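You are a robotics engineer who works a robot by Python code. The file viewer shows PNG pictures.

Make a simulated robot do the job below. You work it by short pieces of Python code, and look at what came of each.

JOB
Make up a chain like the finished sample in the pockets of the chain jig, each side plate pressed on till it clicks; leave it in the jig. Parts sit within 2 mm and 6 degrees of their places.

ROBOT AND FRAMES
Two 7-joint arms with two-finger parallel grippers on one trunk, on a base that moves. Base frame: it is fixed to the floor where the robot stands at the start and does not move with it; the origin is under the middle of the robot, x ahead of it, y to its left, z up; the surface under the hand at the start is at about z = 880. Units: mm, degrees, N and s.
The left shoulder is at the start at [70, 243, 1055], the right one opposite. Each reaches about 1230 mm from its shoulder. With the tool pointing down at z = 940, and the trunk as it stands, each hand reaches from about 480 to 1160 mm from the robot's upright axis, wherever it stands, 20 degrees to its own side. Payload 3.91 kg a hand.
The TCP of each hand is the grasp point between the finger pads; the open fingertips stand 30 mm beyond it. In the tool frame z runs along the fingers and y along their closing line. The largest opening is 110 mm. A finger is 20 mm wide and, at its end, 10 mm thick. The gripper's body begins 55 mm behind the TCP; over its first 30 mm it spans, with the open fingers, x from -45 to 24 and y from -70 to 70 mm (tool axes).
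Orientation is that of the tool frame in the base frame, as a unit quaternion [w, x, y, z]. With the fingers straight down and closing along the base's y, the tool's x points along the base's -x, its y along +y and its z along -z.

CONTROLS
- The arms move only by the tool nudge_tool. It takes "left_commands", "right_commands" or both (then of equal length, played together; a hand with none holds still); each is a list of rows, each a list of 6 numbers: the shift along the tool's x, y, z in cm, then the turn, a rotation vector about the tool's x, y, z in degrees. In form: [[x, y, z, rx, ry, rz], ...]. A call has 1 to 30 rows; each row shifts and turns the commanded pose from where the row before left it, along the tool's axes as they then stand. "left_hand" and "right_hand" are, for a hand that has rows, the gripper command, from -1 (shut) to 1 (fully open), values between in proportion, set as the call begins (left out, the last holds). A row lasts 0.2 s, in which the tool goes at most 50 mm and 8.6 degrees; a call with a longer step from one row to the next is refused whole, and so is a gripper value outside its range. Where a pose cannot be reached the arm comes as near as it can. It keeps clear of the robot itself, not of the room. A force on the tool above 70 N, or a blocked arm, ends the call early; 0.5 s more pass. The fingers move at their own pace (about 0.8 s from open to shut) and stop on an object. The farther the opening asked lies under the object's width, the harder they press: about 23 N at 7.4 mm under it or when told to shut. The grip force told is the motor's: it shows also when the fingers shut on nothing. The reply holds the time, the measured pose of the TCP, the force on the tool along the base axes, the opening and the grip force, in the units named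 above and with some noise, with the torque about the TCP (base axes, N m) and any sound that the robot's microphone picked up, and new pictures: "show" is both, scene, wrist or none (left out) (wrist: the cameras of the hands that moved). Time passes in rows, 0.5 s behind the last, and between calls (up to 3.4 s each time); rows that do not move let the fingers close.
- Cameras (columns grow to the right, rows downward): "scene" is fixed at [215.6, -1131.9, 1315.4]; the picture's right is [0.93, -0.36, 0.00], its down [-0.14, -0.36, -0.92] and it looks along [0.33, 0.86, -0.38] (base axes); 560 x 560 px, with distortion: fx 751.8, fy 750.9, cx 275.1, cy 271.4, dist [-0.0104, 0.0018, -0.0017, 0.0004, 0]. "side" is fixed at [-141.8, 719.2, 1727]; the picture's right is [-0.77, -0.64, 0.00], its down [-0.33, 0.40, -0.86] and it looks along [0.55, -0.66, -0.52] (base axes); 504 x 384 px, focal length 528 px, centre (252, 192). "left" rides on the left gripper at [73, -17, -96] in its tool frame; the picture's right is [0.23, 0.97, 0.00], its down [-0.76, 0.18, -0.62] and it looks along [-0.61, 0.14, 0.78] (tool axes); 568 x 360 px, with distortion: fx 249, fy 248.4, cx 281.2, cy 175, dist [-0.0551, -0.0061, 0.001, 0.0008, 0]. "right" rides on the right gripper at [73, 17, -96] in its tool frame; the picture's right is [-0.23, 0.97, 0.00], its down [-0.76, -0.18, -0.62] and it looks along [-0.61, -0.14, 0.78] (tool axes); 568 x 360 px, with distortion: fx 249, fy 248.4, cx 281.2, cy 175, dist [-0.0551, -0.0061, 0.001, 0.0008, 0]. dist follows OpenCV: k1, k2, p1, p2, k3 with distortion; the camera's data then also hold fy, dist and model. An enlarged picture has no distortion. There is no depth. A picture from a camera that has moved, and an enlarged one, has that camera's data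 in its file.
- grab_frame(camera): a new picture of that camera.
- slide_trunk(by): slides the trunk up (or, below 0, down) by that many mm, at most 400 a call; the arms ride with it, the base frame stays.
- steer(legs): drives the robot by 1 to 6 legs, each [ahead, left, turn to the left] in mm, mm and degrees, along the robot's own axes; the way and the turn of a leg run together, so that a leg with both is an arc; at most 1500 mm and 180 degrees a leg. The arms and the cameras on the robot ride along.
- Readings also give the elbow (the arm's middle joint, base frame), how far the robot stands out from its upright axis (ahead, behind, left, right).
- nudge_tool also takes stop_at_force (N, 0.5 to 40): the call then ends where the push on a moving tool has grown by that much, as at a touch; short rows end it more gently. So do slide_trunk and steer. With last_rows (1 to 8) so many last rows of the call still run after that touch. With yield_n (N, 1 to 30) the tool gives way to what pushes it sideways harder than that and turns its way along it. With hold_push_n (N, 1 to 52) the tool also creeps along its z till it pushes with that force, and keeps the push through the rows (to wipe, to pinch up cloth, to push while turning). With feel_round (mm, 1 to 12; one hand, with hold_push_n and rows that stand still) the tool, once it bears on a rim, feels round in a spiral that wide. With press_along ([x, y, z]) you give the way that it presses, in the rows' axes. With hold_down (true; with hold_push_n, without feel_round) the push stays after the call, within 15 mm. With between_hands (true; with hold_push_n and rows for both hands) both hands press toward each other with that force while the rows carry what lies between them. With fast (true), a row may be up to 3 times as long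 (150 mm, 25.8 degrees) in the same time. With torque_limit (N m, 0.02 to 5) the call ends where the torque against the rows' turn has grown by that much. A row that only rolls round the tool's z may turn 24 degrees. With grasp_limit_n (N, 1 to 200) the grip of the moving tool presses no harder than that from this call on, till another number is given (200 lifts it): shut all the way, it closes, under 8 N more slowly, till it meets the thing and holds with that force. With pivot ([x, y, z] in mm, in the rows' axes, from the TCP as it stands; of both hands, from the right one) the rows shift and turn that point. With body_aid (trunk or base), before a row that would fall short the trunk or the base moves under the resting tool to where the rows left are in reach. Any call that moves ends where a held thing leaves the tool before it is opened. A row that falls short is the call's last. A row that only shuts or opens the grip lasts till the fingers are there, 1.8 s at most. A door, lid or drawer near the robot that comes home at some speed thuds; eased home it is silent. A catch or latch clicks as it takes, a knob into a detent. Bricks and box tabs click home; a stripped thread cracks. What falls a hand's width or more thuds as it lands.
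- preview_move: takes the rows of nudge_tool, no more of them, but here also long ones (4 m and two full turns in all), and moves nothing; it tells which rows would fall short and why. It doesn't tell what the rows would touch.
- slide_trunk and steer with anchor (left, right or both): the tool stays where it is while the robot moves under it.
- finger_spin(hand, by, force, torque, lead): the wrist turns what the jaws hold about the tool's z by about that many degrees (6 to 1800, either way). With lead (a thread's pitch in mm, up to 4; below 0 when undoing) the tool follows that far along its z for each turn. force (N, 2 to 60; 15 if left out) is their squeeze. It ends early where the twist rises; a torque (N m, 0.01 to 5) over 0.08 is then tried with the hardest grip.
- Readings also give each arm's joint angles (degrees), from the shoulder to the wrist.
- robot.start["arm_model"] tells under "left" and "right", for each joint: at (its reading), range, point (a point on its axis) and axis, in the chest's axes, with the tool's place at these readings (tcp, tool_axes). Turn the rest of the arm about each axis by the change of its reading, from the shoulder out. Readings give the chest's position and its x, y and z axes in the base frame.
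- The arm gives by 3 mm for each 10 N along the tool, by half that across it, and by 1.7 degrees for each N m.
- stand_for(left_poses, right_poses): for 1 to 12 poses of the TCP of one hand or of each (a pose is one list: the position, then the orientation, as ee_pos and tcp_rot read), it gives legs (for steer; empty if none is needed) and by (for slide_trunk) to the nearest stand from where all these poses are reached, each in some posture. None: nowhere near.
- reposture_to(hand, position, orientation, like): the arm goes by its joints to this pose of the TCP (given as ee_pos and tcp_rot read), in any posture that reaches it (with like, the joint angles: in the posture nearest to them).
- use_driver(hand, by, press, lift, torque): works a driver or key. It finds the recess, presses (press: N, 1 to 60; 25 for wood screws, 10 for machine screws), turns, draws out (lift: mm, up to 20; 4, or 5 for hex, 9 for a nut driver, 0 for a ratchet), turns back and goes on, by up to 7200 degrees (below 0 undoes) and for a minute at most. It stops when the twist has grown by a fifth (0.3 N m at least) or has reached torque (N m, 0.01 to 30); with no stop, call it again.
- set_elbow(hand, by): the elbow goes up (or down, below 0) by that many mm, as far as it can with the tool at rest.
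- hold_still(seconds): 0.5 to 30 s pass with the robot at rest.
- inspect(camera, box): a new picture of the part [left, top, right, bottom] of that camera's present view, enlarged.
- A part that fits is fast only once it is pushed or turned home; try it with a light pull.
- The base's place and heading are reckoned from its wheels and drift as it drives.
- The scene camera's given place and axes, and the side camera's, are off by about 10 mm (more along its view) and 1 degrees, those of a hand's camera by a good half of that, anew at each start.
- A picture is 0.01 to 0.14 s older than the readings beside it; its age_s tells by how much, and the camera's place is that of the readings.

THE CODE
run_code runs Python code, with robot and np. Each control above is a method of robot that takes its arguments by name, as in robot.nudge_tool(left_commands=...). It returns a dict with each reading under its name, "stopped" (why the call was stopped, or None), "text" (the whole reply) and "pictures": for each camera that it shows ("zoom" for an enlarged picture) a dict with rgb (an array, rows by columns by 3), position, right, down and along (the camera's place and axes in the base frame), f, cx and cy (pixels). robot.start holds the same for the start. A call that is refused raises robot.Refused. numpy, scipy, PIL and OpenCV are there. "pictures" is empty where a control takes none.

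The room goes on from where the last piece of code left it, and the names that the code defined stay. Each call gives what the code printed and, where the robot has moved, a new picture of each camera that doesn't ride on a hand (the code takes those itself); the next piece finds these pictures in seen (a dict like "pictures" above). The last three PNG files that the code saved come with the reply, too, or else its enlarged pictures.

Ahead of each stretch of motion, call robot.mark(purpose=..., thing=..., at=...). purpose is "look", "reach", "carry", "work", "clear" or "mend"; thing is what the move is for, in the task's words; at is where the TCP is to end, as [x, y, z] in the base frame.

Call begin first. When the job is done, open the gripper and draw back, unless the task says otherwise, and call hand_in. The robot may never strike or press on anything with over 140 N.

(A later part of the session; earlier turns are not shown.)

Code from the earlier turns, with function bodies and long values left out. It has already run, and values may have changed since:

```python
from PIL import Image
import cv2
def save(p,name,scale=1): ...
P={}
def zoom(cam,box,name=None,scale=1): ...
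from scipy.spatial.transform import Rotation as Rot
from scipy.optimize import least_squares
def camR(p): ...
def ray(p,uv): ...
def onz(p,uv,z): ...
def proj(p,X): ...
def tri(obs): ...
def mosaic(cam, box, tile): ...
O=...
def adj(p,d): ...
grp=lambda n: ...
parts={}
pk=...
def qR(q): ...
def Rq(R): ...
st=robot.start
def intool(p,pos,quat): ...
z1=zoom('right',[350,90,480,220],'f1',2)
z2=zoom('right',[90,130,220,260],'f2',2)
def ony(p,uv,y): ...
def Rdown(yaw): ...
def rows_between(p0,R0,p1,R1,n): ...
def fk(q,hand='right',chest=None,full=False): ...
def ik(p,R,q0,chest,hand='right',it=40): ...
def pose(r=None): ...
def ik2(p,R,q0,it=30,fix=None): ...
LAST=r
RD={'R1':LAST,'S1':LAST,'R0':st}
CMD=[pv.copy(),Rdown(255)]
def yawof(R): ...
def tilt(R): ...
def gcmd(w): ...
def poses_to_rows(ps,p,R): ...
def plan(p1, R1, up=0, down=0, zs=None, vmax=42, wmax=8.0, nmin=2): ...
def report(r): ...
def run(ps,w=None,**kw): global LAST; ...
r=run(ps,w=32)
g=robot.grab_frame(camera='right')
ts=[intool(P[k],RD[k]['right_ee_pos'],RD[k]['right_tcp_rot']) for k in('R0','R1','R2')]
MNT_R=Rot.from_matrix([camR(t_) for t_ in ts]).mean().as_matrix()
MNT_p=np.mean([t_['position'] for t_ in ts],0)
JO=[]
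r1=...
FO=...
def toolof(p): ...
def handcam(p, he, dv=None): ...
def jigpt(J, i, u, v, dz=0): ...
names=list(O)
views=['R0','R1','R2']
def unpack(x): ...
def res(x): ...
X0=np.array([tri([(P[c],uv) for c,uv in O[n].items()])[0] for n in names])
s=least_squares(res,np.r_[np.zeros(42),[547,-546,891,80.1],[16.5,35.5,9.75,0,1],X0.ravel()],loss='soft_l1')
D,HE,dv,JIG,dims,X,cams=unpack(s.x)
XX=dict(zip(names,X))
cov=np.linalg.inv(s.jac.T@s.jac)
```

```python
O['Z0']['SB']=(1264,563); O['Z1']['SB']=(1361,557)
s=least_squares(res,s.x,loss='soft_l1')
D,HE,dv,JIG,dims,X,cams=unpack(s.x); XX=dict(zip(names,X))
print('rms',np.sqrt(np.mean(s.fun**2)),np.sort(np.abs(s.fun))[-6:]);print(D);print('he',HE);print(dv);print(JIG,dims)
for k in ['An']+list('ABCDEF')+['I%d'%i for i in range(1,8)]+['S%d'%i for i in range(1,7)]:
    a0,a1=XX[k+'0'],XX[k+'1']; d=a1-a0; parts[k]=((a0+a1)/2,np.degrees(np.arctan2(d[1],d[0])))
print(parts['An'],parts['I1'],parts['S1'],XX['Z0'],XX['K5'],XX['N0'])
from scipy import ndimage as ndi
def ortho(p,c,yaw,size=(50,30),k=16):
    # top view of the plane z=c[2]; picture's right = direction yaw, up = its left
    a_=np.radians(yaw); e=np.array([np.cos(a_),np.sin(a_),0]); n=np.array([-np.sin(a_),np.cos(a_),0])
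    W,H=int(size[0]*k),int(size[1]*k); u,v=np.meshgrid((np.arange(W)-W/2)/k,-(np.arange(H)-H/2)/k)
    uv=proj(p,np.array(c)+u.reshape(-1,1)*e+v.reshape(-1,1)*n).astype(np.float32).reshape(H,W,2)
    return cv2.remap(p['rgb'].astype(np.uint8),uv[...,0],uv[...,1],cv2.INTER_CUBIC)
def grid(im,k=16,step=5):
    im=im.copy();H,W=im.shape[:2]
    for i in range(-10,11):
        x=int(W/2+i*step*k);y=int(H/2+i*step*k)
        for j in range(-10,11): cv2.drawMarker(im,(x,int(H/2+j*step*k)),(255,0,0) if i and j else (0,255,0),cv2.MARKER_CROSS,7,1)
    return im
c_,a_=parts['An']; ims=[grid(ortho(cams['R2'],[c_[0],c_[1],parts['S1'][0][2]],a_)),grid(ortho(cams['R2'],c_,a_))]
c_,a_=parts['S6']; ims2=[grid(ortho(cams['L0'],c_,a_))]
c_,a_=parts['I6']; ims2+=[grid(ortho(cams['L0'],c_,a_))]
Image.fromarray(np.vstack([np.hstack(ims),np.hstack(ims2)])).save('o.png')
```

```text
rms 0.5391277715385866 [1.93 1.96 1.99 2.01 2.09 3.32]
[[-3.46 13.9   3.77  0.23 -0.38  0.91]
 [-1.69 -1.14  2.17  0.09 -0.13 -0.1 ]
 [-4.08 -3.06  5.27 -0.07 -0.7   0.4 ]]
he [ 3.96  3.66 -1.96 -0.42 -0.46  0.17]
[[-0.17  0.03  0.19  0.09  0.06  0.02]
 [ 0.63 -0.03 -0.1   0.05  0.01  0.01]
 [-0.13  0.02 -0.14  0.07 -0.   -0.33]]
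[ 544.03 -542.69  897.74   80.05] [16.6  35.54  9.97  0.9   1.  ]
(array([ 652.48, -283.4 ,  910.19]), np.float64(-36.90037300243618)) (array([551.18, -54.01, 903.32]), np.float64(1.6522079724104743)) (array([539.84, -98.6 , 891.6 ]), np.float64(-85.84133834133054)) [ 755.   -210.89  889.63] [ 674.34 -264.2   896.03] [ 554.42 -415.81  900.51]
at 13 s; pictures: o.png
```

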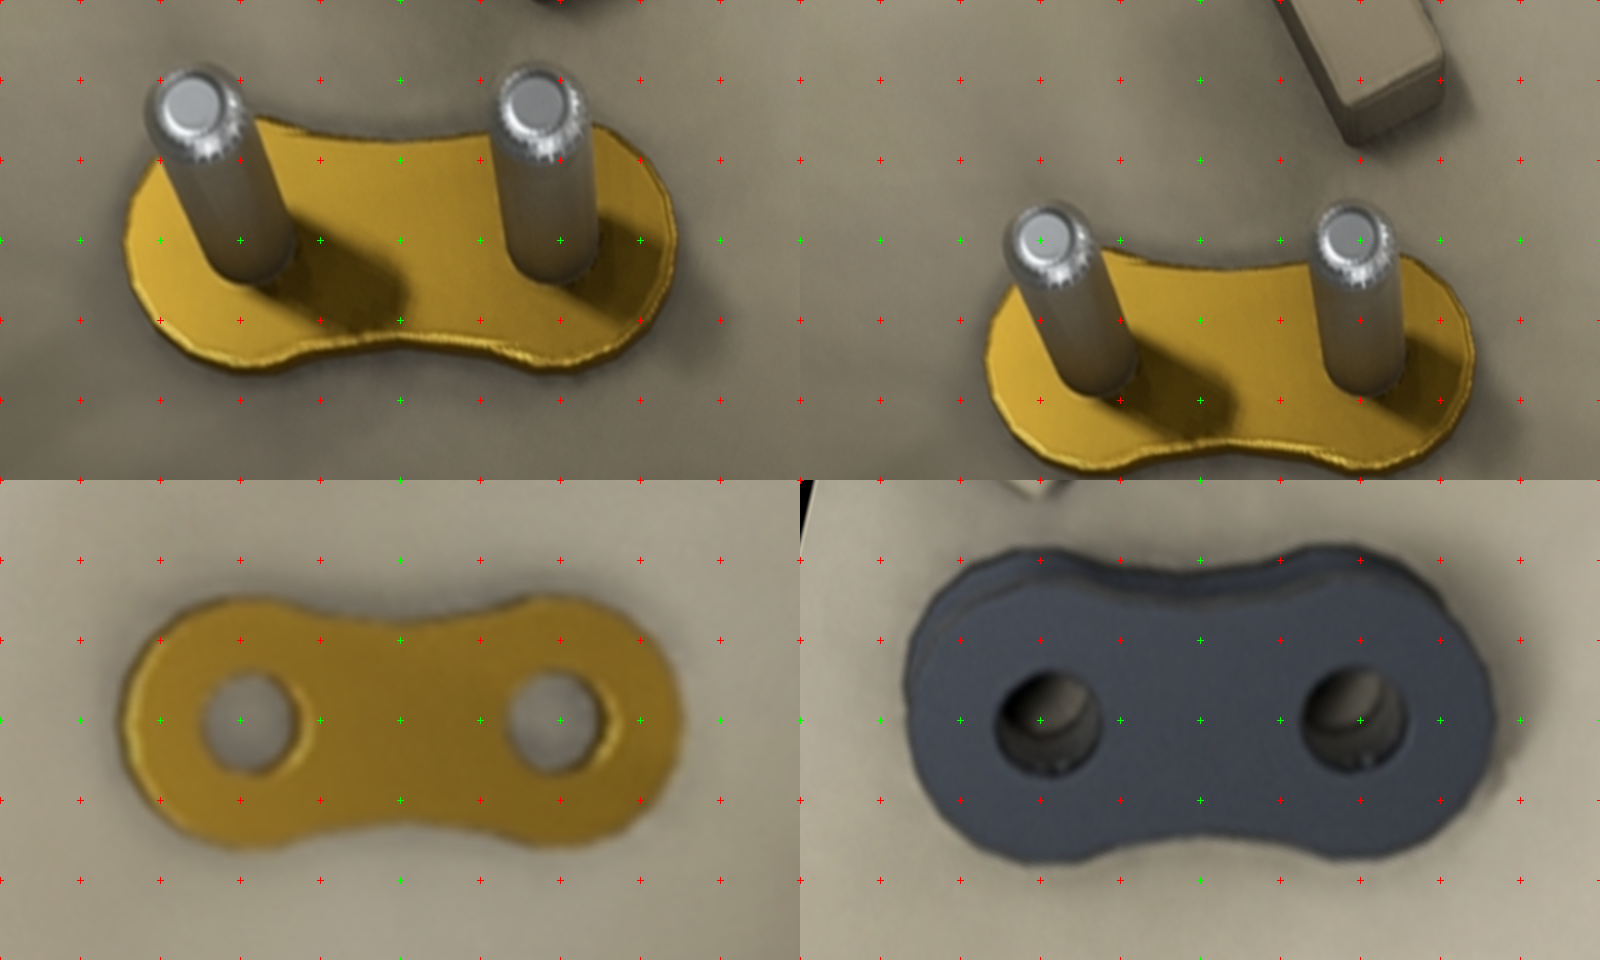

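```python
ZB=889.35; TP=2.3; HP=20.85; HI=13.95; HPI=9.525
def outline(r,n=14,span=97):
    pts=[];nr=[]
    for sg in(1,-1):
        for a_ in np.radians(np.linspace(-span,span,2*n+1)):
            d=np.array([sg*np.cos(a_),np.sin(a_)]); pts.append(np.array([sg*HPI,0])+r*d); nr.append(d)
    return np.array(pts),np.array(nr)
def circ(r,n=24):
    pts=[];nr=[]
    for sg in(1,-1):
        for a_ in np.linspace(0,2*np.pi,n,endpoint=False):
            d=np.array([np.cos(a_),np.sin(a_)]); pts.append(np.array([sg*HPI,0])+r*d); nr.append(d)
    return np.array(pts),np.array(nr)
def chan(p,kind):
    key='_'+kind
    if key not in p:
        im=p['rgb'].astype(np.float32)
        if kind=='gold': v=np.clip((im[...,0]-im[...,2])/(im.sum(2)+25),0.12,0.42)/0.3
        elif kind=='dark': v=-np.log(im.mean(2)+25)
        elif kind=='blue': v=(im[...,2]-im[...,0])/(im.sum(2)+25)/0.2
        p[key]=cv2.GaussianBlur(v.astype(np.float32),(0,0),0.8)
    return p[key]
def Rz2(a): a=np.radians(a); return np.array([[np.cos(a),-np.sin(a),0],[np.sin(a),np.cos(a),0],[0,0,1]])
def model(kind,camloc):
    # edge points (part frame, z=0 at its underside), outward normals, channel
    if kind in('pin','side'):
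        q,n=outline(7.75); face=((camloc[:2]-q)*n).sum(1)>0
        Q=np.c_[q,np.where(face,0.15,TP-0.15)]; N=np.c_[n,0*face]; ch_=['gold']*len(Q)
        if kind=='side':
            q,n=circ(3.2); n=-n; face=((camloc[:2]-q)*n).sum(1)>0
            Q=np.r_[Q,np.c_[q,np.where(face,0.15,TP-0.15)]]; N=np.r_[N,np.c_[n,0*face]]; ch_+=['gold']*len(q)
        else:
            keep=np.ones(len(Q),bool)
            for sg in(1,-1):
                for zz in np.linspace(TP,HP,25):
                    t=(zz-Q[:,2])/(camloc[2]-Q[:,2]); xy=Q[:,:2]+t[:,None]*(camloc[:2]-Q[:,:2])
                    keep&=np.linalg.norm(xy-[sg*HPI,0],axis=1)>3.9
            Q,N=Q[keep],N[keep]; ch_=['gold']*len(Q)
    else:
        q,n=outline(9.0); face=((camloc[:2]-q)*n).sum(1)>0
        Q=np.c_[q,np.where(face,0.15,HI-0.15)]; N=np.c_[n,0*face]; ch_=['dark']*len(Q)
        q,n=circ(3.3); Q=np.r_[Q,np.c_[q,np.full(len(q),HI)]]; N=np.r_[N,np.c_[n,np.zeros(len(q))]]; ch_+=['dark']*len(q)
    return Q,N,ch_
def fingermask(p,Xw,w):
    # True where the sight line to Xw passes a finger
    if 'tp' not in p or w is None: return np.zeros(len(Xw),bool)
    c_=p['tR'].T@(p['position']-p['tp']); Y=(Xw-p['tp'])@p['tR']; hit=np.zeros(len(Xw),bool)
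    for zz in np.linspace(30.3,-50,120):
        t=(zz-Y[:,2])/(c_[2]-Y[:,2]); xy=Y[:,:2]+t[:,None]*(c_[:2]-Y[:,:2])
        hit|=(t>=0)&(np.abs(xy[:,0])<10.6)&(np.abs(xy[:,1])>w/2-0.3)&(np.abs(xy[:,1])<w/2+(12 if zz>8 else 17))
    return hit
def search(p,Xw,Nw,chs,rng,absval=False):
    ts=np.arange(-rng-0.2,rng+0.21,0.04); off=np.zeros(len(Xw)); st_=np.zeros(len(Xw))
    uv=proj(p,(Xw[:,None]+ts[None,:,None]*Nw[:,None]).reshape(-1,3)).reshape(len(Xw),len(ts),2)
    H,W=p['rgb'].shape[:2]
    for i in range(len(Xw)):
        if uv[i].min()<2 or uv[i,:,0].max()>W-3 or uv[i,:,1].max()>H-3: continue
        v=ndi.map_coordinates(chan(p,chs[i]),[uv[i,:,1],uv[i,:,0]],order=1); g_=-ndi.gaussian_filter1d(v,2.5,order=1,mode='nearest')/0.04
        if absval: g_=np.abs(g_)
        j=np.argmax(g_[5:-5])+5; off[i]=ts[j]; st_[i]=g_[j]
    return off,st_
def fit(p,kind,c,ang,w=None,rngs=(3,1.5,0.7,0.5),fix=(),sel=None,show=None,coarse=True):
    # c: centre of the underside
    x=np.array([c[0],c[1],ang,0.0]); zc=c[2]
    if coarse:
        R=Rz2(x[2]); c0=np.array([x[0],x[1],zc]); Q,N,chs=model(kind,R.T@(p['position']-c0)); chn=chan(p,chs[0]); best=(-1e9,)
        gx,gy=np.meshgrid(np.arange(-5,5.1,0.5),np.arange(-5,5.1,0.5)); sh=np.c_[gx.ravel(),gy.ravel(),0*gx.ravel()]
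        for da in(-6,-3,0,3,6):
            R=Rz2(x[2]+da); Xw=c0+Q@R.T; Nw=N@R.T; vals=[]
            for sg in(-0.5,0.5):
                uv=proj(p,((Xw+sg*Nw)[None]+sh[:,None]).reshape(-1,3)); vals.append(ndi.map_coordinates(chn,[uv[:,1],uv[:,0]],order=1,mode='nearest').reshape(len(sh),-1))
            sc=np.clip(vals[0]-vals[1],-0.5,0.7).mean(1); j=np.argmax(sc)
            if sc[j]>best[0]: best=(sc[j],sh[j],da)
        x[:2]+=best[1][:2]; x[2]+=best[2]; rngs=rngs[1:]
    for rg in rngs:
        R=Rz2(x[2]); c0=np.array([x[0],x[1],zc]); Q,N,chs=model(kind,R.T@(p['position']-c0))
        Xw=c0+Q@R.T; Nw=N@R.T; ok=~fingermask(p,Xw,w)
        if sel is not None: ok&=sel(Q)
        off,st_=search(p,Xw,Nw,chs,rg); ok&=st_>0.25
        A=np.c_[Nw[:,0],Nw[:,1],np.cross(Xw-c0,Nw)[:,2]*np.pi/180,np.ones(len(Xw))]
        pri=np.diag([1e-3,1e-3,50 if 'ang' in fix else 1e-3,3.0]); wt=ok*1.0
        for _ in range(8):
            d=np.linalg.solve(A.T@(A*wt[:,None])+pri,A.T@(wt*off)); e=off-A@d; wt=ok/(1+(e/0.15)**2)
        x[:3]+=d[:3]; x[3]=d[3]
    info=dict(n=int(ok.sum()),inl=int((ok&(np.abs(e)<0.2)).sum()),med=round(float(np.median(np.abs(e[ok]))),3) if ok.any() else None,grow=round(x[3],2))
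    c0=np.array([x[0],x[1],zc])
    if show is not None:
        zz=zc+(HI if kind=='inner' else TP); k=14; im=ortho(p,[x[0],x[1],zz],x[2],(56,32),k); R=Rz2(x[2]); Xw=c0+Q@R.T
        for Xi,o_ in zip(Xw,ok):
            Y=p['position']+(Xi-p['position'])*(zz-p['position'][2])/(Xi[2]-p['position'][2]); l=R.T@(Y-c0)
            cv2.circle(im,(int(round(im.shape[1]/2+l[0]*k)),int(round(im.shape[0]/2-l[1]*k))),2,(0,255,0) if o_ else (255,0,0),-1)
        show.append(im)
    return c0,x[2],info
def sheet(ims,name='o.png',cols=2):
    h=max(i.shape[0] for i in ims);w=max(i.shape[1] for i in ims); rows=int(np.ceil(len(ims)/cols)); out=np.zeros((rows*h,min(cols,len(ims))*w,3),np.uint8)
    for j,i in enumerate(ims): out[j//cols*h:j//cols*h+i.shape[0],j%cols*w:j%cols*w+i.shape[1]]=i
    Image.fromarray(out).save(name)
sh=[]
for cam,k,kind in(('R2','An','pin'),('R2','B','pin'),('L0','S6','side'),('L0','I6','inner'),('SB','I1','inner'),('SB','S2','side')):
    c_,a_=parts[k]; print(k,c_,round(a_,1),fit(cams[cam],kind,[c_[0],c_[1],ZB],a_,show=sh))
sheet(sh)
```

```text
An [ 652.48 -283.4   910.19] -36.9 (array([ 652.48, -283.28,  889.35]), np.float64(-36.749839532389075), {'n': 43, 'inl': 43, 'med': 0.048, 'grow': np.float64(-0.01)})
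B [ 724.45 -264.08  910.18] -118.2 (array([ 723.86, -264.22,  889.35]), np.float64(-117.74387398643456), {'n': 49, 'inl': 47, 'med': 0.042, 'grow': np.float64(-0.06)})
S6 [814.96  46.04 891.64] 10.7 (array([815.32,  45.91, 889.35]), np.float64(11.004196102180913), {'n': 106, 'inl': 106, 'med': 0.041, 'grow': np.float64(-0.1)})
I6 [740.63  -0.36 903.36] 26.4 (array([740.81,  -0.46, 889.35]), np.float64(27.21170324096349), {'n': 97, 'inl': 85, 'med': 0.072, 'grow': np.float64(-0.07)})
I1 [551.18 -54.01 903.32] 1.7 (array([551.3 , -54.27, 889.35]), np.float64(3.3164928251478387), {'n': 98, 'inl': 67, 'med': 0.115, 'grow': np.float64(-0.09)})
S2 [ 574.76 -142.08  891.59] -62.4 (array([ 574.93, -142.07,  889.35]), np.float64(-63.517074360699915), {'n': 53, 'inl': 43, 'med': 0.075, 'grow': np.float64(-0.15)})
at 13 s; pictures: o.png
```

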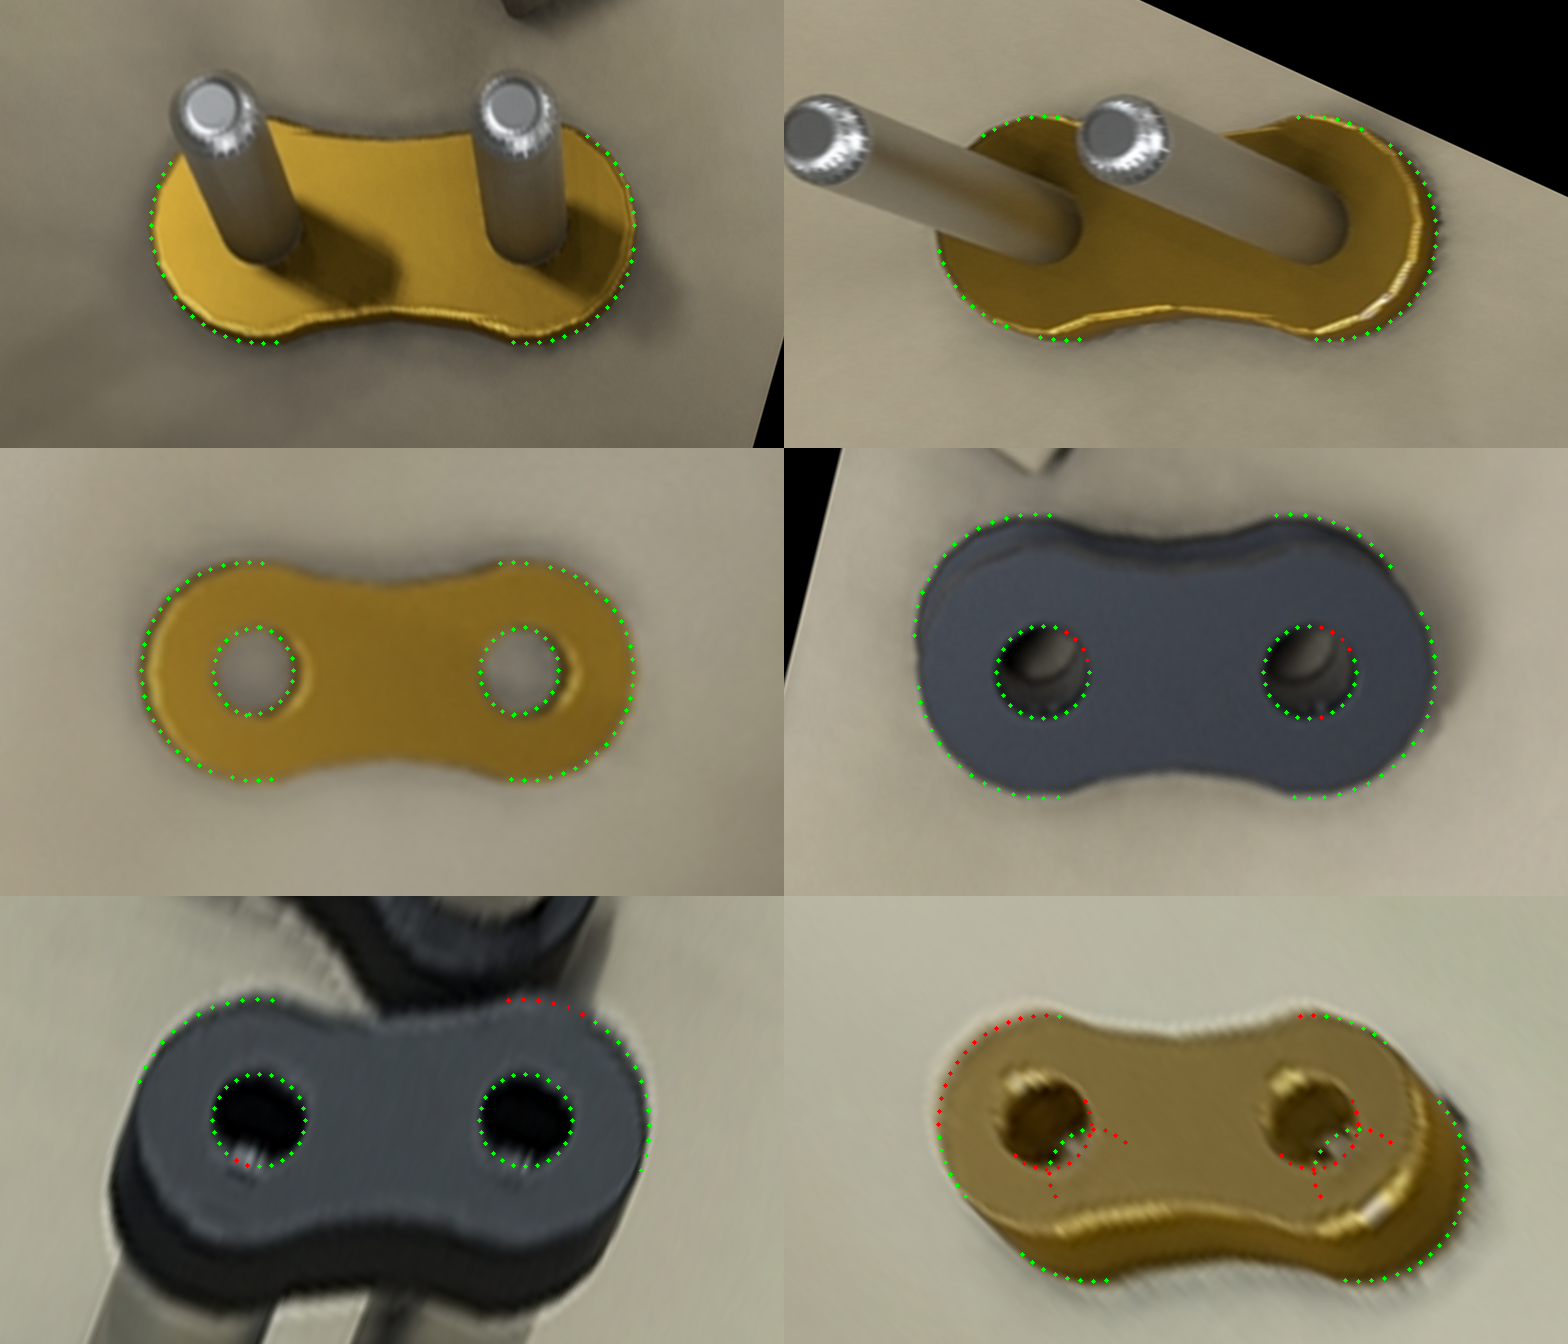

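```python
V={}
def snap(Xs,name=None,pad=10):
    # sharp hand-camera mosaic round the given world points
    g=robot.grab_frame(camera='right')['pictures']['right']; uv=proj(handcam(g,HE),Xs)
    l,t=uv.min(0)-pad; r_,b_=uv.max(0)+pad
    if r_-l<94: l,r_=(l+r_)/2-47,(l+r_)/2+47
    if b_-t<60: t,b_=(t+b_)/2-30,(t+b_)/2+30
    l=int(np.clip(l,0,568-94));t=int(np.clip(t,0,300));r_=int(np.clip(r_,l+94,568));b_=int(np.clip(b_,t+60,360))
    m=mosaic('right',[l,t,r_,b_],(94,60)); m.pop('tiles')
    if name: V[name]=(m,LAST)
    return handcam(m,HE)
def box3(c,ang,lx,ly,z0,z1):
    R=Rz2(ang); return np.array([np.r_[c[:2],0]+R@[sx*lx,sy*ly,0]+[0,0,z] for sx in(-1,1) for sy in(-1,1) for z in(z0,z1)])
def yawfor(ang,cen=260): return (ang-cen+90)%180-90+cen
def measure(k,kind):
    c_,a_=parts[k]; p=snap(box3(c_,a_,21,12,ZB,ZB+{'pin':HP,'inner':HI,'side':TP}[kind]),'pick'+k); sh=[]
    c0,a0,info=fit(p,kind,[c_[0],c_[1],ZB],yawfor(a_),w=LAST['right_gripper_width'],show=sh)
    print('part',k,c0,round(a0,2),info,'vs map',c0[:2]-c_[:2],round(a0-yawfor(a_),1),'| cam tcp',p['tp'],'err',p['tp']-CMD[0],'yaw %.2f'%yawof(p['tR']),tilt(p['tR']))
    sheet(sh); return c0,a0,p
c_,a_=parts['An']; tgt=[c_[0],c_[1],950]
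robot.mark(purpose='reach',thing='first pin link, at its new place',at=[c_[0],c_[1],928])
r=run(plan(tgt,Rdown(yawfor(a_)),vmax=30),w=24)
c0,a0,p=measure('An','pin')
```

```text
t 14.6 pos [ 652.7 -284.7  951.5] err [ 0.22 -1.3   1.5 ] yaw 323.02 tilt [0.04 0.11] F [-0.5, 0.2, 0.0] T [0.0, 0.04, 0.0] w 24.4 gf 0.1 stop None
   > right joints allow a turn about the tool's z of: [270.0, -80.0]
part An [ 652.15 -282.56  889.35] 323.31 {'n': 49, 'inl': 49, 'med': 0.042, 'grow': np.float64(0.09)} vs map [-0.33  0.84] 0.2 | cam tcp [ 652.79 -283.06  950.97] err [0.31 0.34 0.97] yaw 323.03 [-0.08  0.21]
at 15 s; pictures: scene, side, o.png
```

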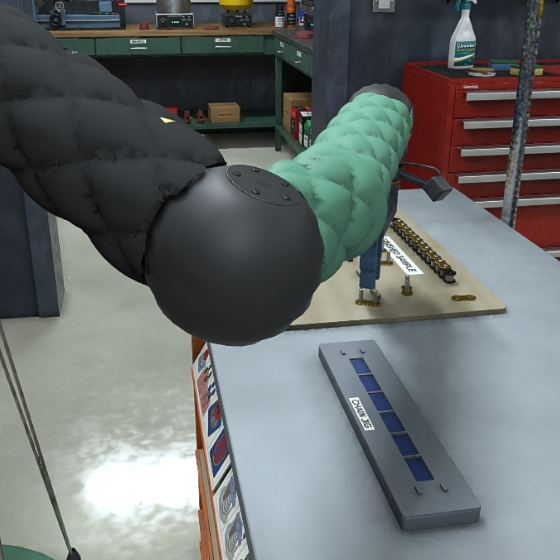

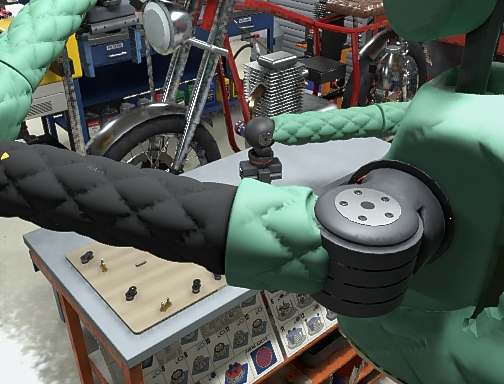

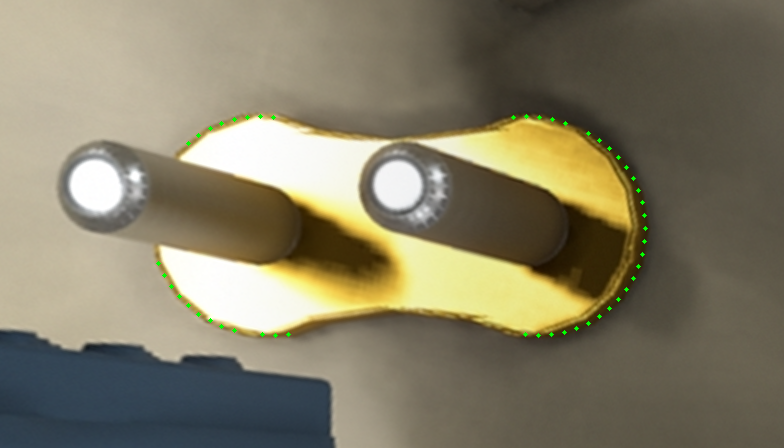

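```python
def tipof(p): return p['tp']+p['tR']@np.array([0,0,30.])
def descend_to(p,c0,a0,ztip,zerr,**kw):
    d=c0[:2]-tipof(p)[:2]; dy=a0-yawof(p['tR']); dy=(dy+180)%360-180
    p1=np.r_[CMD[0][:2]+d,ztip+30-zerr]; R1=Rdown(yawof(CMD[1])+dy); z0=CMD[0][2]
    ps=[(np.r_[CMD[0][:2]+d*f,z0+(p1[2]-z0)*s_],Rdown(yawof(CMD[1])+dy*f)) for f,s_ in((0.8,0.25),(1,0.6),(1,0.88),(1,1))]
    return run(ps,**kw)
def grip(w,**kw): return run([(CMD[0].copy(),CMD[1].copy())],w=w,**kw)
r=descend_to(p,c0,a0,898,1.0)
r=grip(0)
def handview(name,zlo=5,zhi=45):
    g=robot.grab_frame(camera='right')['pictures']['right']; h=handcam(g,HE)
    Xs=np.array([h['tp']+h['tR']@[x,y,z] for x in(-20,22) for y in(-14,14) for z in(zlo+10,zhi)])
    return snap(Xs,name,pad=4)
p=handview('heldA'); save(p,'h.png',1.5); print(p['tp'],p['tp']-CMD[0],yawof(p['tR']),tilt(p['tR']))
SC=lambda q:adj(q,D[0])
def scene_at(X,half=47,name=None):
    uv=proj(SC(robot.start['pictures']['scene']),X)[0]; l=int(np.clip(uv[0]-half,0,560-2*half));t=int(np.clip(uv[1]-half,0,560-2*half))
    q=SC(robot.inspect(camera='scene',box=[l,t,l+2*half,t+2*half])['pictures']['zoom'])
    if name: save(q,name,1.5)
    return q
q=scene_at([c0[0],c0[1],905],35,'s.png')
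```

```text
t 16.0 pos [ 652.1 -282.8  927.4] err [0.22 0.21 0.4 ] yaw 323.53 tilt [0.04 0.11] F [-0.9, 0.1, -0.4] T [0.02, -0.02, -0.05] w 24.4 gf 0.1 stop None
   > right joints allow a turn about the tool's z of: [270.0, -80.0]
t 16.8 pos [ 652.3 -283.3  927.7] err [ 0.42 -0.29  0.7 ] yaw 323.53 tilt [-0.07  0.14] F [-0.3, 0.6, -0.3] T [-0.02, 0.01, 0.03] w 4.7 gf 23.0 stop None
   > left_mean force: [0.17, 0.57, 0.13]
   > right_mean force: [0.36, -0.09, 0.34]
   > right joints allow a turn about the tool's z of: [270.0, -80.0]
[ 653.28 -283.9   927.5 ] [ 1.4  -0.89  0.5 ] 323.53424423298486 [-0.09  0.14]
at 17 s; pictures: scene, side, h.png, s.png
```

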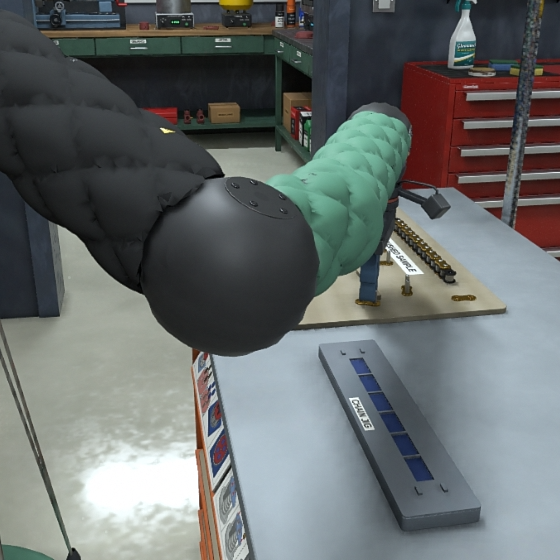

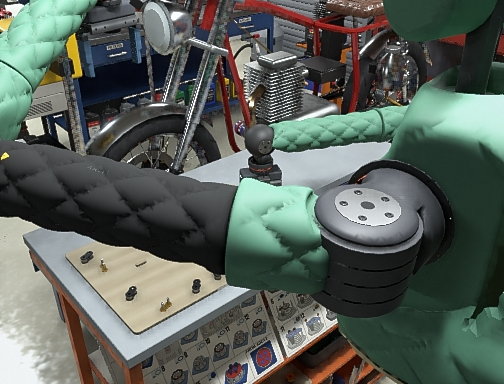

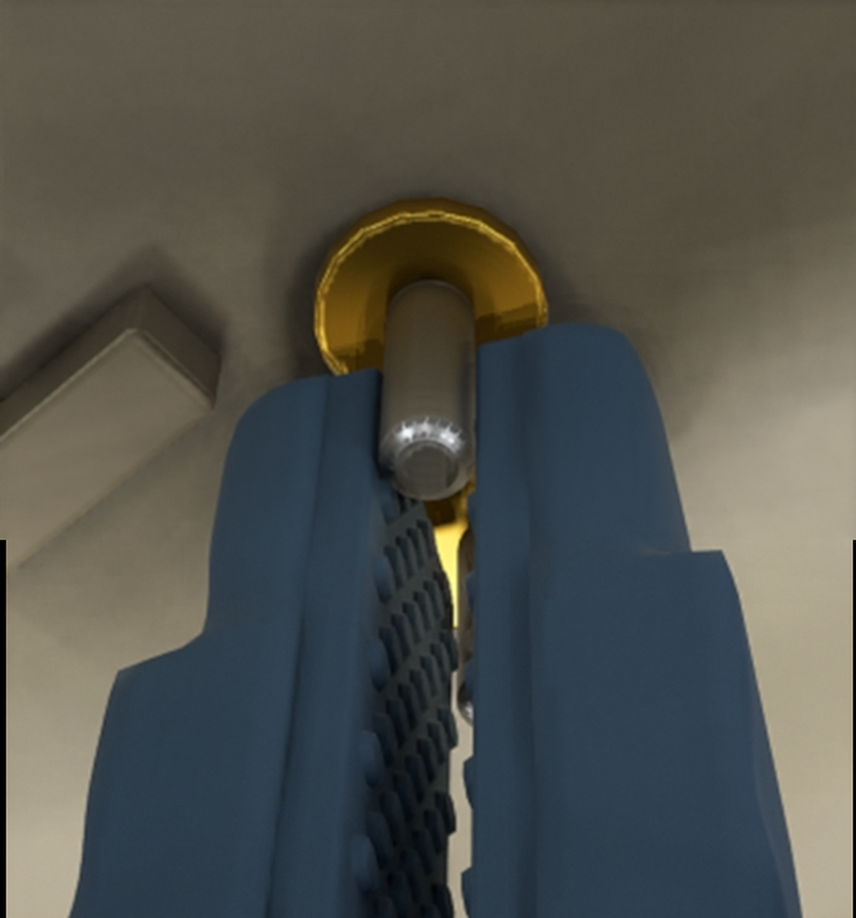

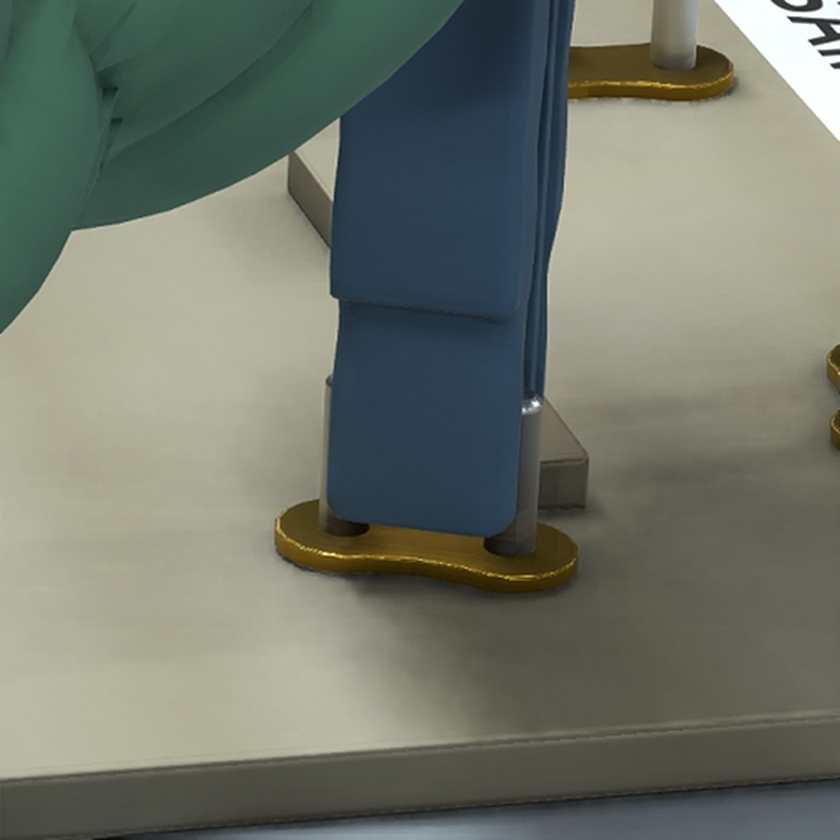

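```python
JY=JIG[3]+180
pc=jigpt(JIG,0,0,0); HZ=38.15
tgt=[pc[0],pc[1],JIG[2]+6+HZ-0.5]
robot.mark(purpose='carry',thing='first pin link to pocket 1 of the chain jig',at=[pc[0],pc[1],JIG[2]-2.3+HZ])
ps=plan(tgt,Rdown(JY),up=12,down=8,zs=966); print(len(ps))
r=run(ps)
def jigview(i,name):
    Xs=np.array([jigpt(JIG,i,u,v,dz) for u in(-16,16) for v in(-72,45) for dz in(0,18)])
    return snap(Xs,name,pad=3)
p=jigview(0,'jA'); save(p,'h.png',1); print(p['tp'],p['tp']-CMD[0],yawof(p['tR']),tilt(p['tR']))
q=scene_at(pc+[0,0,5],35,'s.png')
```

```text
12
t 19.8 pos [ 559.3 -450.2  940.7] err [-1.18 -1.33 -0.69] yaw 260.34 tilt [-0.24  0.1 ] F [-0.5, 0.1, -0.5] T [-0.02, 0.01, 0.02] w 4.7 gf 22.7 stop None
   > right joints allow a turn about the tool's z of: [210.0, -130.0]
[ 559.87 -450.79  941.73] [-0.61 -1.92  0.34] 260.28861211911243 [-0.04  0.21]
at 20 s; pictures: scene, side, h.png, s.png
```

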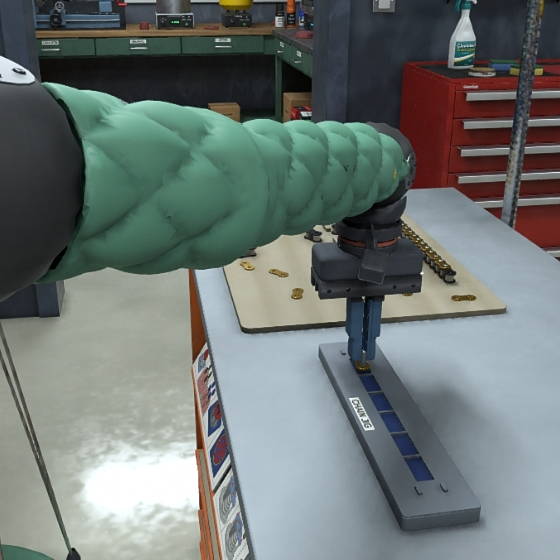

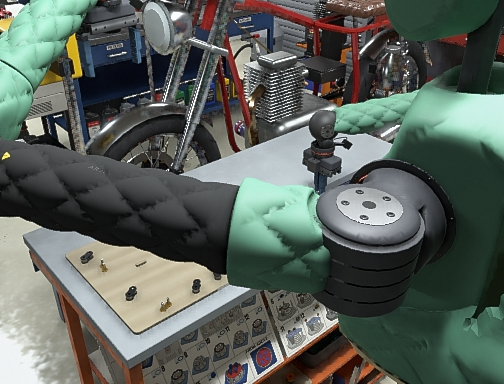

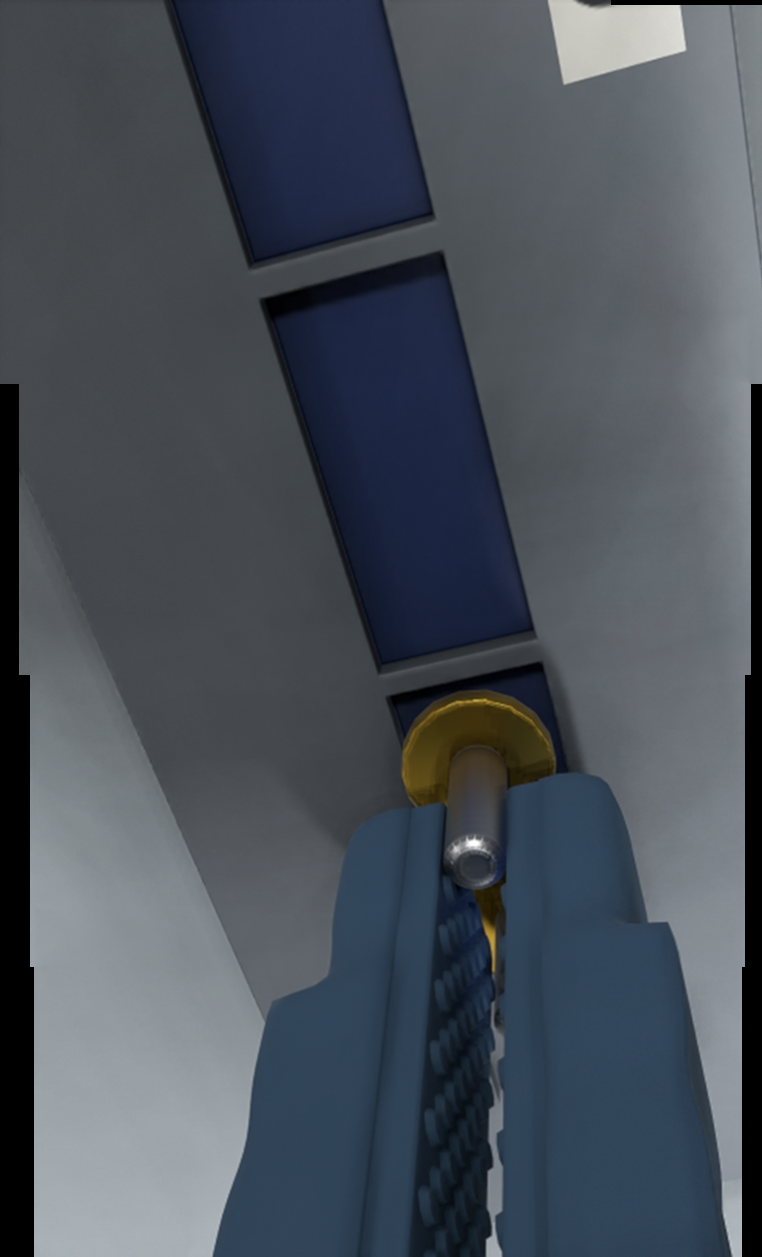

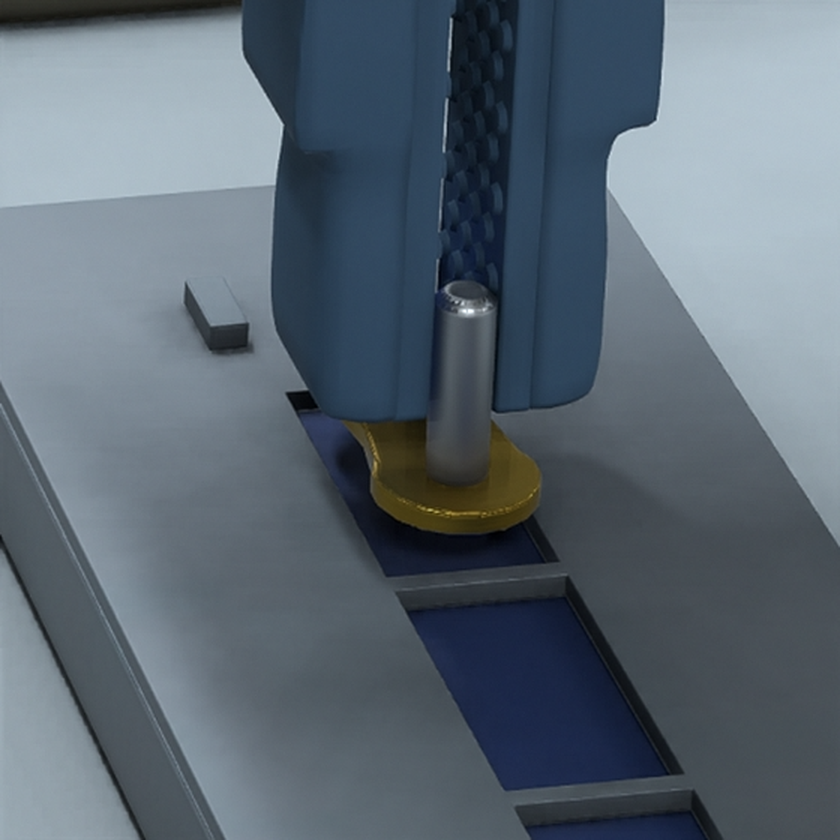

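```python
PW,PL,PD=16.6,35.55,2.3
def movecam(p,d,about):
    R=Rot.from_rotvec(np.radians(d[3:6])).as_matrix(); q=dict(p)
    q['position']=about+R@(p['position']-about)+d[:3]
    for k in('right','down','along'): q[k]=R@p[k]
    if 'tp' in p: q['tp']=about+R@(p['tp']-about)+d[:3]; q['tR']=R@p['tR']
    return q
def jigedges(pockets):
    Xs=[];Ns=[]; e=jigpt(JIG,0,0,1)-jigpt(JIG,0,0,0); n=jigpt(JIG,0,1,0)-jigpt(JIG,0,0,0)
    for i in pockets:
        for s_ in(1,-1):
            for v in np.linspace(-16,16,17): Xs.append(jigpt(JIG,i,s_*PW/2,v)); Ns.append(s_*n)
            for u in np.linspace(-7,7,12): Xs.append(jigpt(JIG,i,u,s_*PL/2)); Ns.append(s_*e)
    return np.array(Xs),np.array(Ns)
def occl(p,Xw,boxes):
    # boxes: (centre, ang, lx, ly, z0, z1)
    hit=np.zeros(len(Xw),bool); c_=p['position']
    for c0,ang,lx,ly,z0,z1 in boxes:
        R=Rz2(ang)
        for zz in np.arange(z0,z1+0.5,0.5):
            t=(zz-Xw[:,2])/(c_[2]-Xw[:,2]); Y=(Xw+t[:,None]*(c_-Xw)-np.r_[c0[:2],0])@R
            hit|=(t>0.001)&(np.abs(Y[:,0])<lx)&(np.abs(Y[:,1])<ly)
    return hit
def fitjig(p,pockets,w=None,boxes=(),show=None,tiltsd=0.12,zsd=0.7,passes=(('blue',2.5),('blue',1.0),('dark',0.45),('dark',0.3)),fp=None):
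    Xs,Ns=jigedges(pockets); about=tipof(p) if 'tp' in p else Xs.mean(0); d=np.zeros(6)
    for c_ in('blue','dark'): chan(p,c_)
    for chn,rg in passes:
        q=movecam(p,d,about); Xw=Xs.copy()
        if chn=='blue': Xw[:,2]-=PD*((((q['position']-Xs)*Ns).sum(1))<0)
        ok=~occl(q,Xw,boxes)&~fingermask(q if fp is None else dict(q,tp=fp['tp'],tR=fp['tR']),Xw,w)
        off,st_=search(q,Xw,Ns,[chn]*len(Xw),rg); ok&=st_>0.25
        E=(Xw+off[:,None]*Ns)[ok]; dirs=(E-q['position'])@camR(q); Xo,No=Xw[ok],Ns[ok]
        def f(dd):
            qq=movecam(p,dd[:6],about); dr=dirs@camR(qq).T; Y=qq['position']+dr*((Xo[:,2]-qq['position'][2])/dr[:,2])[:,None]
            e=(((Y-Xo)*No).sum(1)-dd[6])/0.15; e=np.sign(e)*np.sqrt(np.log1p(e*e))
            return np.r_[e,dd[:2]/5,dd[2]/zsd,dd[3:5]/tiltsd,dd[5]/1.0,dd[6]/0.1]
        s_=least_squares(f,np.r_[d,0]); d=s_.x[:6]
    q=movecam(p,d,about); e=s_.fun[:-7]*0.15
    info=dict(n=int(ok.sum()),med=round(float(np.median(np.abs(e))),3),d=d.round(2).tolist(),grow=round(float(s_.x[6]),2))
    if show is not None:
        im=np.ascontiguousarray(p['rgb'].copy())
        for uv,o_ in zip(proj(q,Xs),ok): cv2.circle(im,(int(round(uv[0])),int(round(uv[1]))),2,(0,255,0) if o_ else (255,0,0),-1)
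        show.append(im)
    return q,info
def injig(X,i):
    a_=np.radians(JIG[3]); d=np.asarray(X)-jigpt(JIG,i,0,0)
    return np.array([d[0]*np.sin(a_)-d[1]*np.cos(a_),d[0]*np.cos(a_)+d[1]*np.sin(a_),d[2]])
sh=[]; w_=LAST['right_gripper_width']
hb=lambda p,hz:(p['tp'],yawof(p['tR']),19,9.5,p['tp'][2]-hz,p['tp'][2]-hz+3)
pj_,info=fitjig(p,[0,1,2],w_,[hb(p,HZ)],sh); print(info,'tip in jig',injig(tipof(pj_),0),yawof(pj_['tR'])-JY,tilt(pj_['tR']))
qj,info=fitjig(q,[0,1,2],w_,[hb(pj_,HZ)],sh,tiltsd=0.01,zsd=0.01,fp=pj_); print(info)
sheet(sh,'j.png'); sh=[]
near=lambda Q:Q[:,0]>0
for hz in(HZ-1,HZ,HZ+1):
    c1=pj_['tp']+pj_['tR']@[0,0,hz]
    c2,a2,info=fit(pj_,'pin',c1,yawof(pj_['tR']),w=w_,fix=('ang',),sel=near,coarse=False,rngs=(2,1,0.5),show=sh if hz==HZ else None); print(hz,'hand',injig(c2,0),info,'in tool',pj_['tR'].T@(c2-pj_['tp']))
    c3,a3,info=fit(dict(qj,tp=pj_['tp'],tR=pj_['tR']),'pin',c1,yawof(pj_['tR']),w=w_,fix=('ang',),sel=near,coarse=False,rngs=(2,1,0.5),show=sh if hz==HZ else None); print(hz,'scene',injig(c3,0),info)
sheet(sh)
```

```text
{'n': 86, 'med': 0.018, 'd': [0.5, 0.83, -1.28, -0.01, -0.0, 0.04], 'grow': 0.05} tip in jig [ 0.04 -0.99 12.71] 0.27044159736328766 [-0.03  0.2 ]
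{'n': 107, 'med': 0.048, 'd': [0.17, 0.08, -0.0, 0.0, 0.0, -0.11], 'grow': 0.01}
37.15 hand [-0.02 -1.19  5.56] {'n': 29, 'inl': 24, 'med': 0.069, 'grow': np.float64(-0.05)} in tool [ 0.23  0.06 37.15]
37.15 scene [-0.64 -3.36  5.56] {'n': 29, 'inl': 28, 'med': 0.057, 'grow': np.float64(-0.11)}
38.15 hand [ 0.12 -0.75  4.56] {'n': 29, 'inl': 24, 'med': 0.064, 'grow': np.float64(-0.03)} in tool [-0.21 -0.09 38.15]
38.15 scene [-0.09 -1.67  4.56] {'n': 29, 'inl': 28, 'med': 0.049, 'grow': np.float64(-0.1)}
39.15 hand [ 0.27 -0.26  3.56] {'n': 29, 'inl': 25, 'med': 0.068, 'grow': np.float64(0.01)} in tool [-0.69 -0.24 39.15]
39.15 scene [0.46 0.01 3.56] {'n': 29, 'inl': 27, 'med': 0.03, 'grow': np.float64(-0.09)}
at 20 s; pictures: j.png, o.png
```

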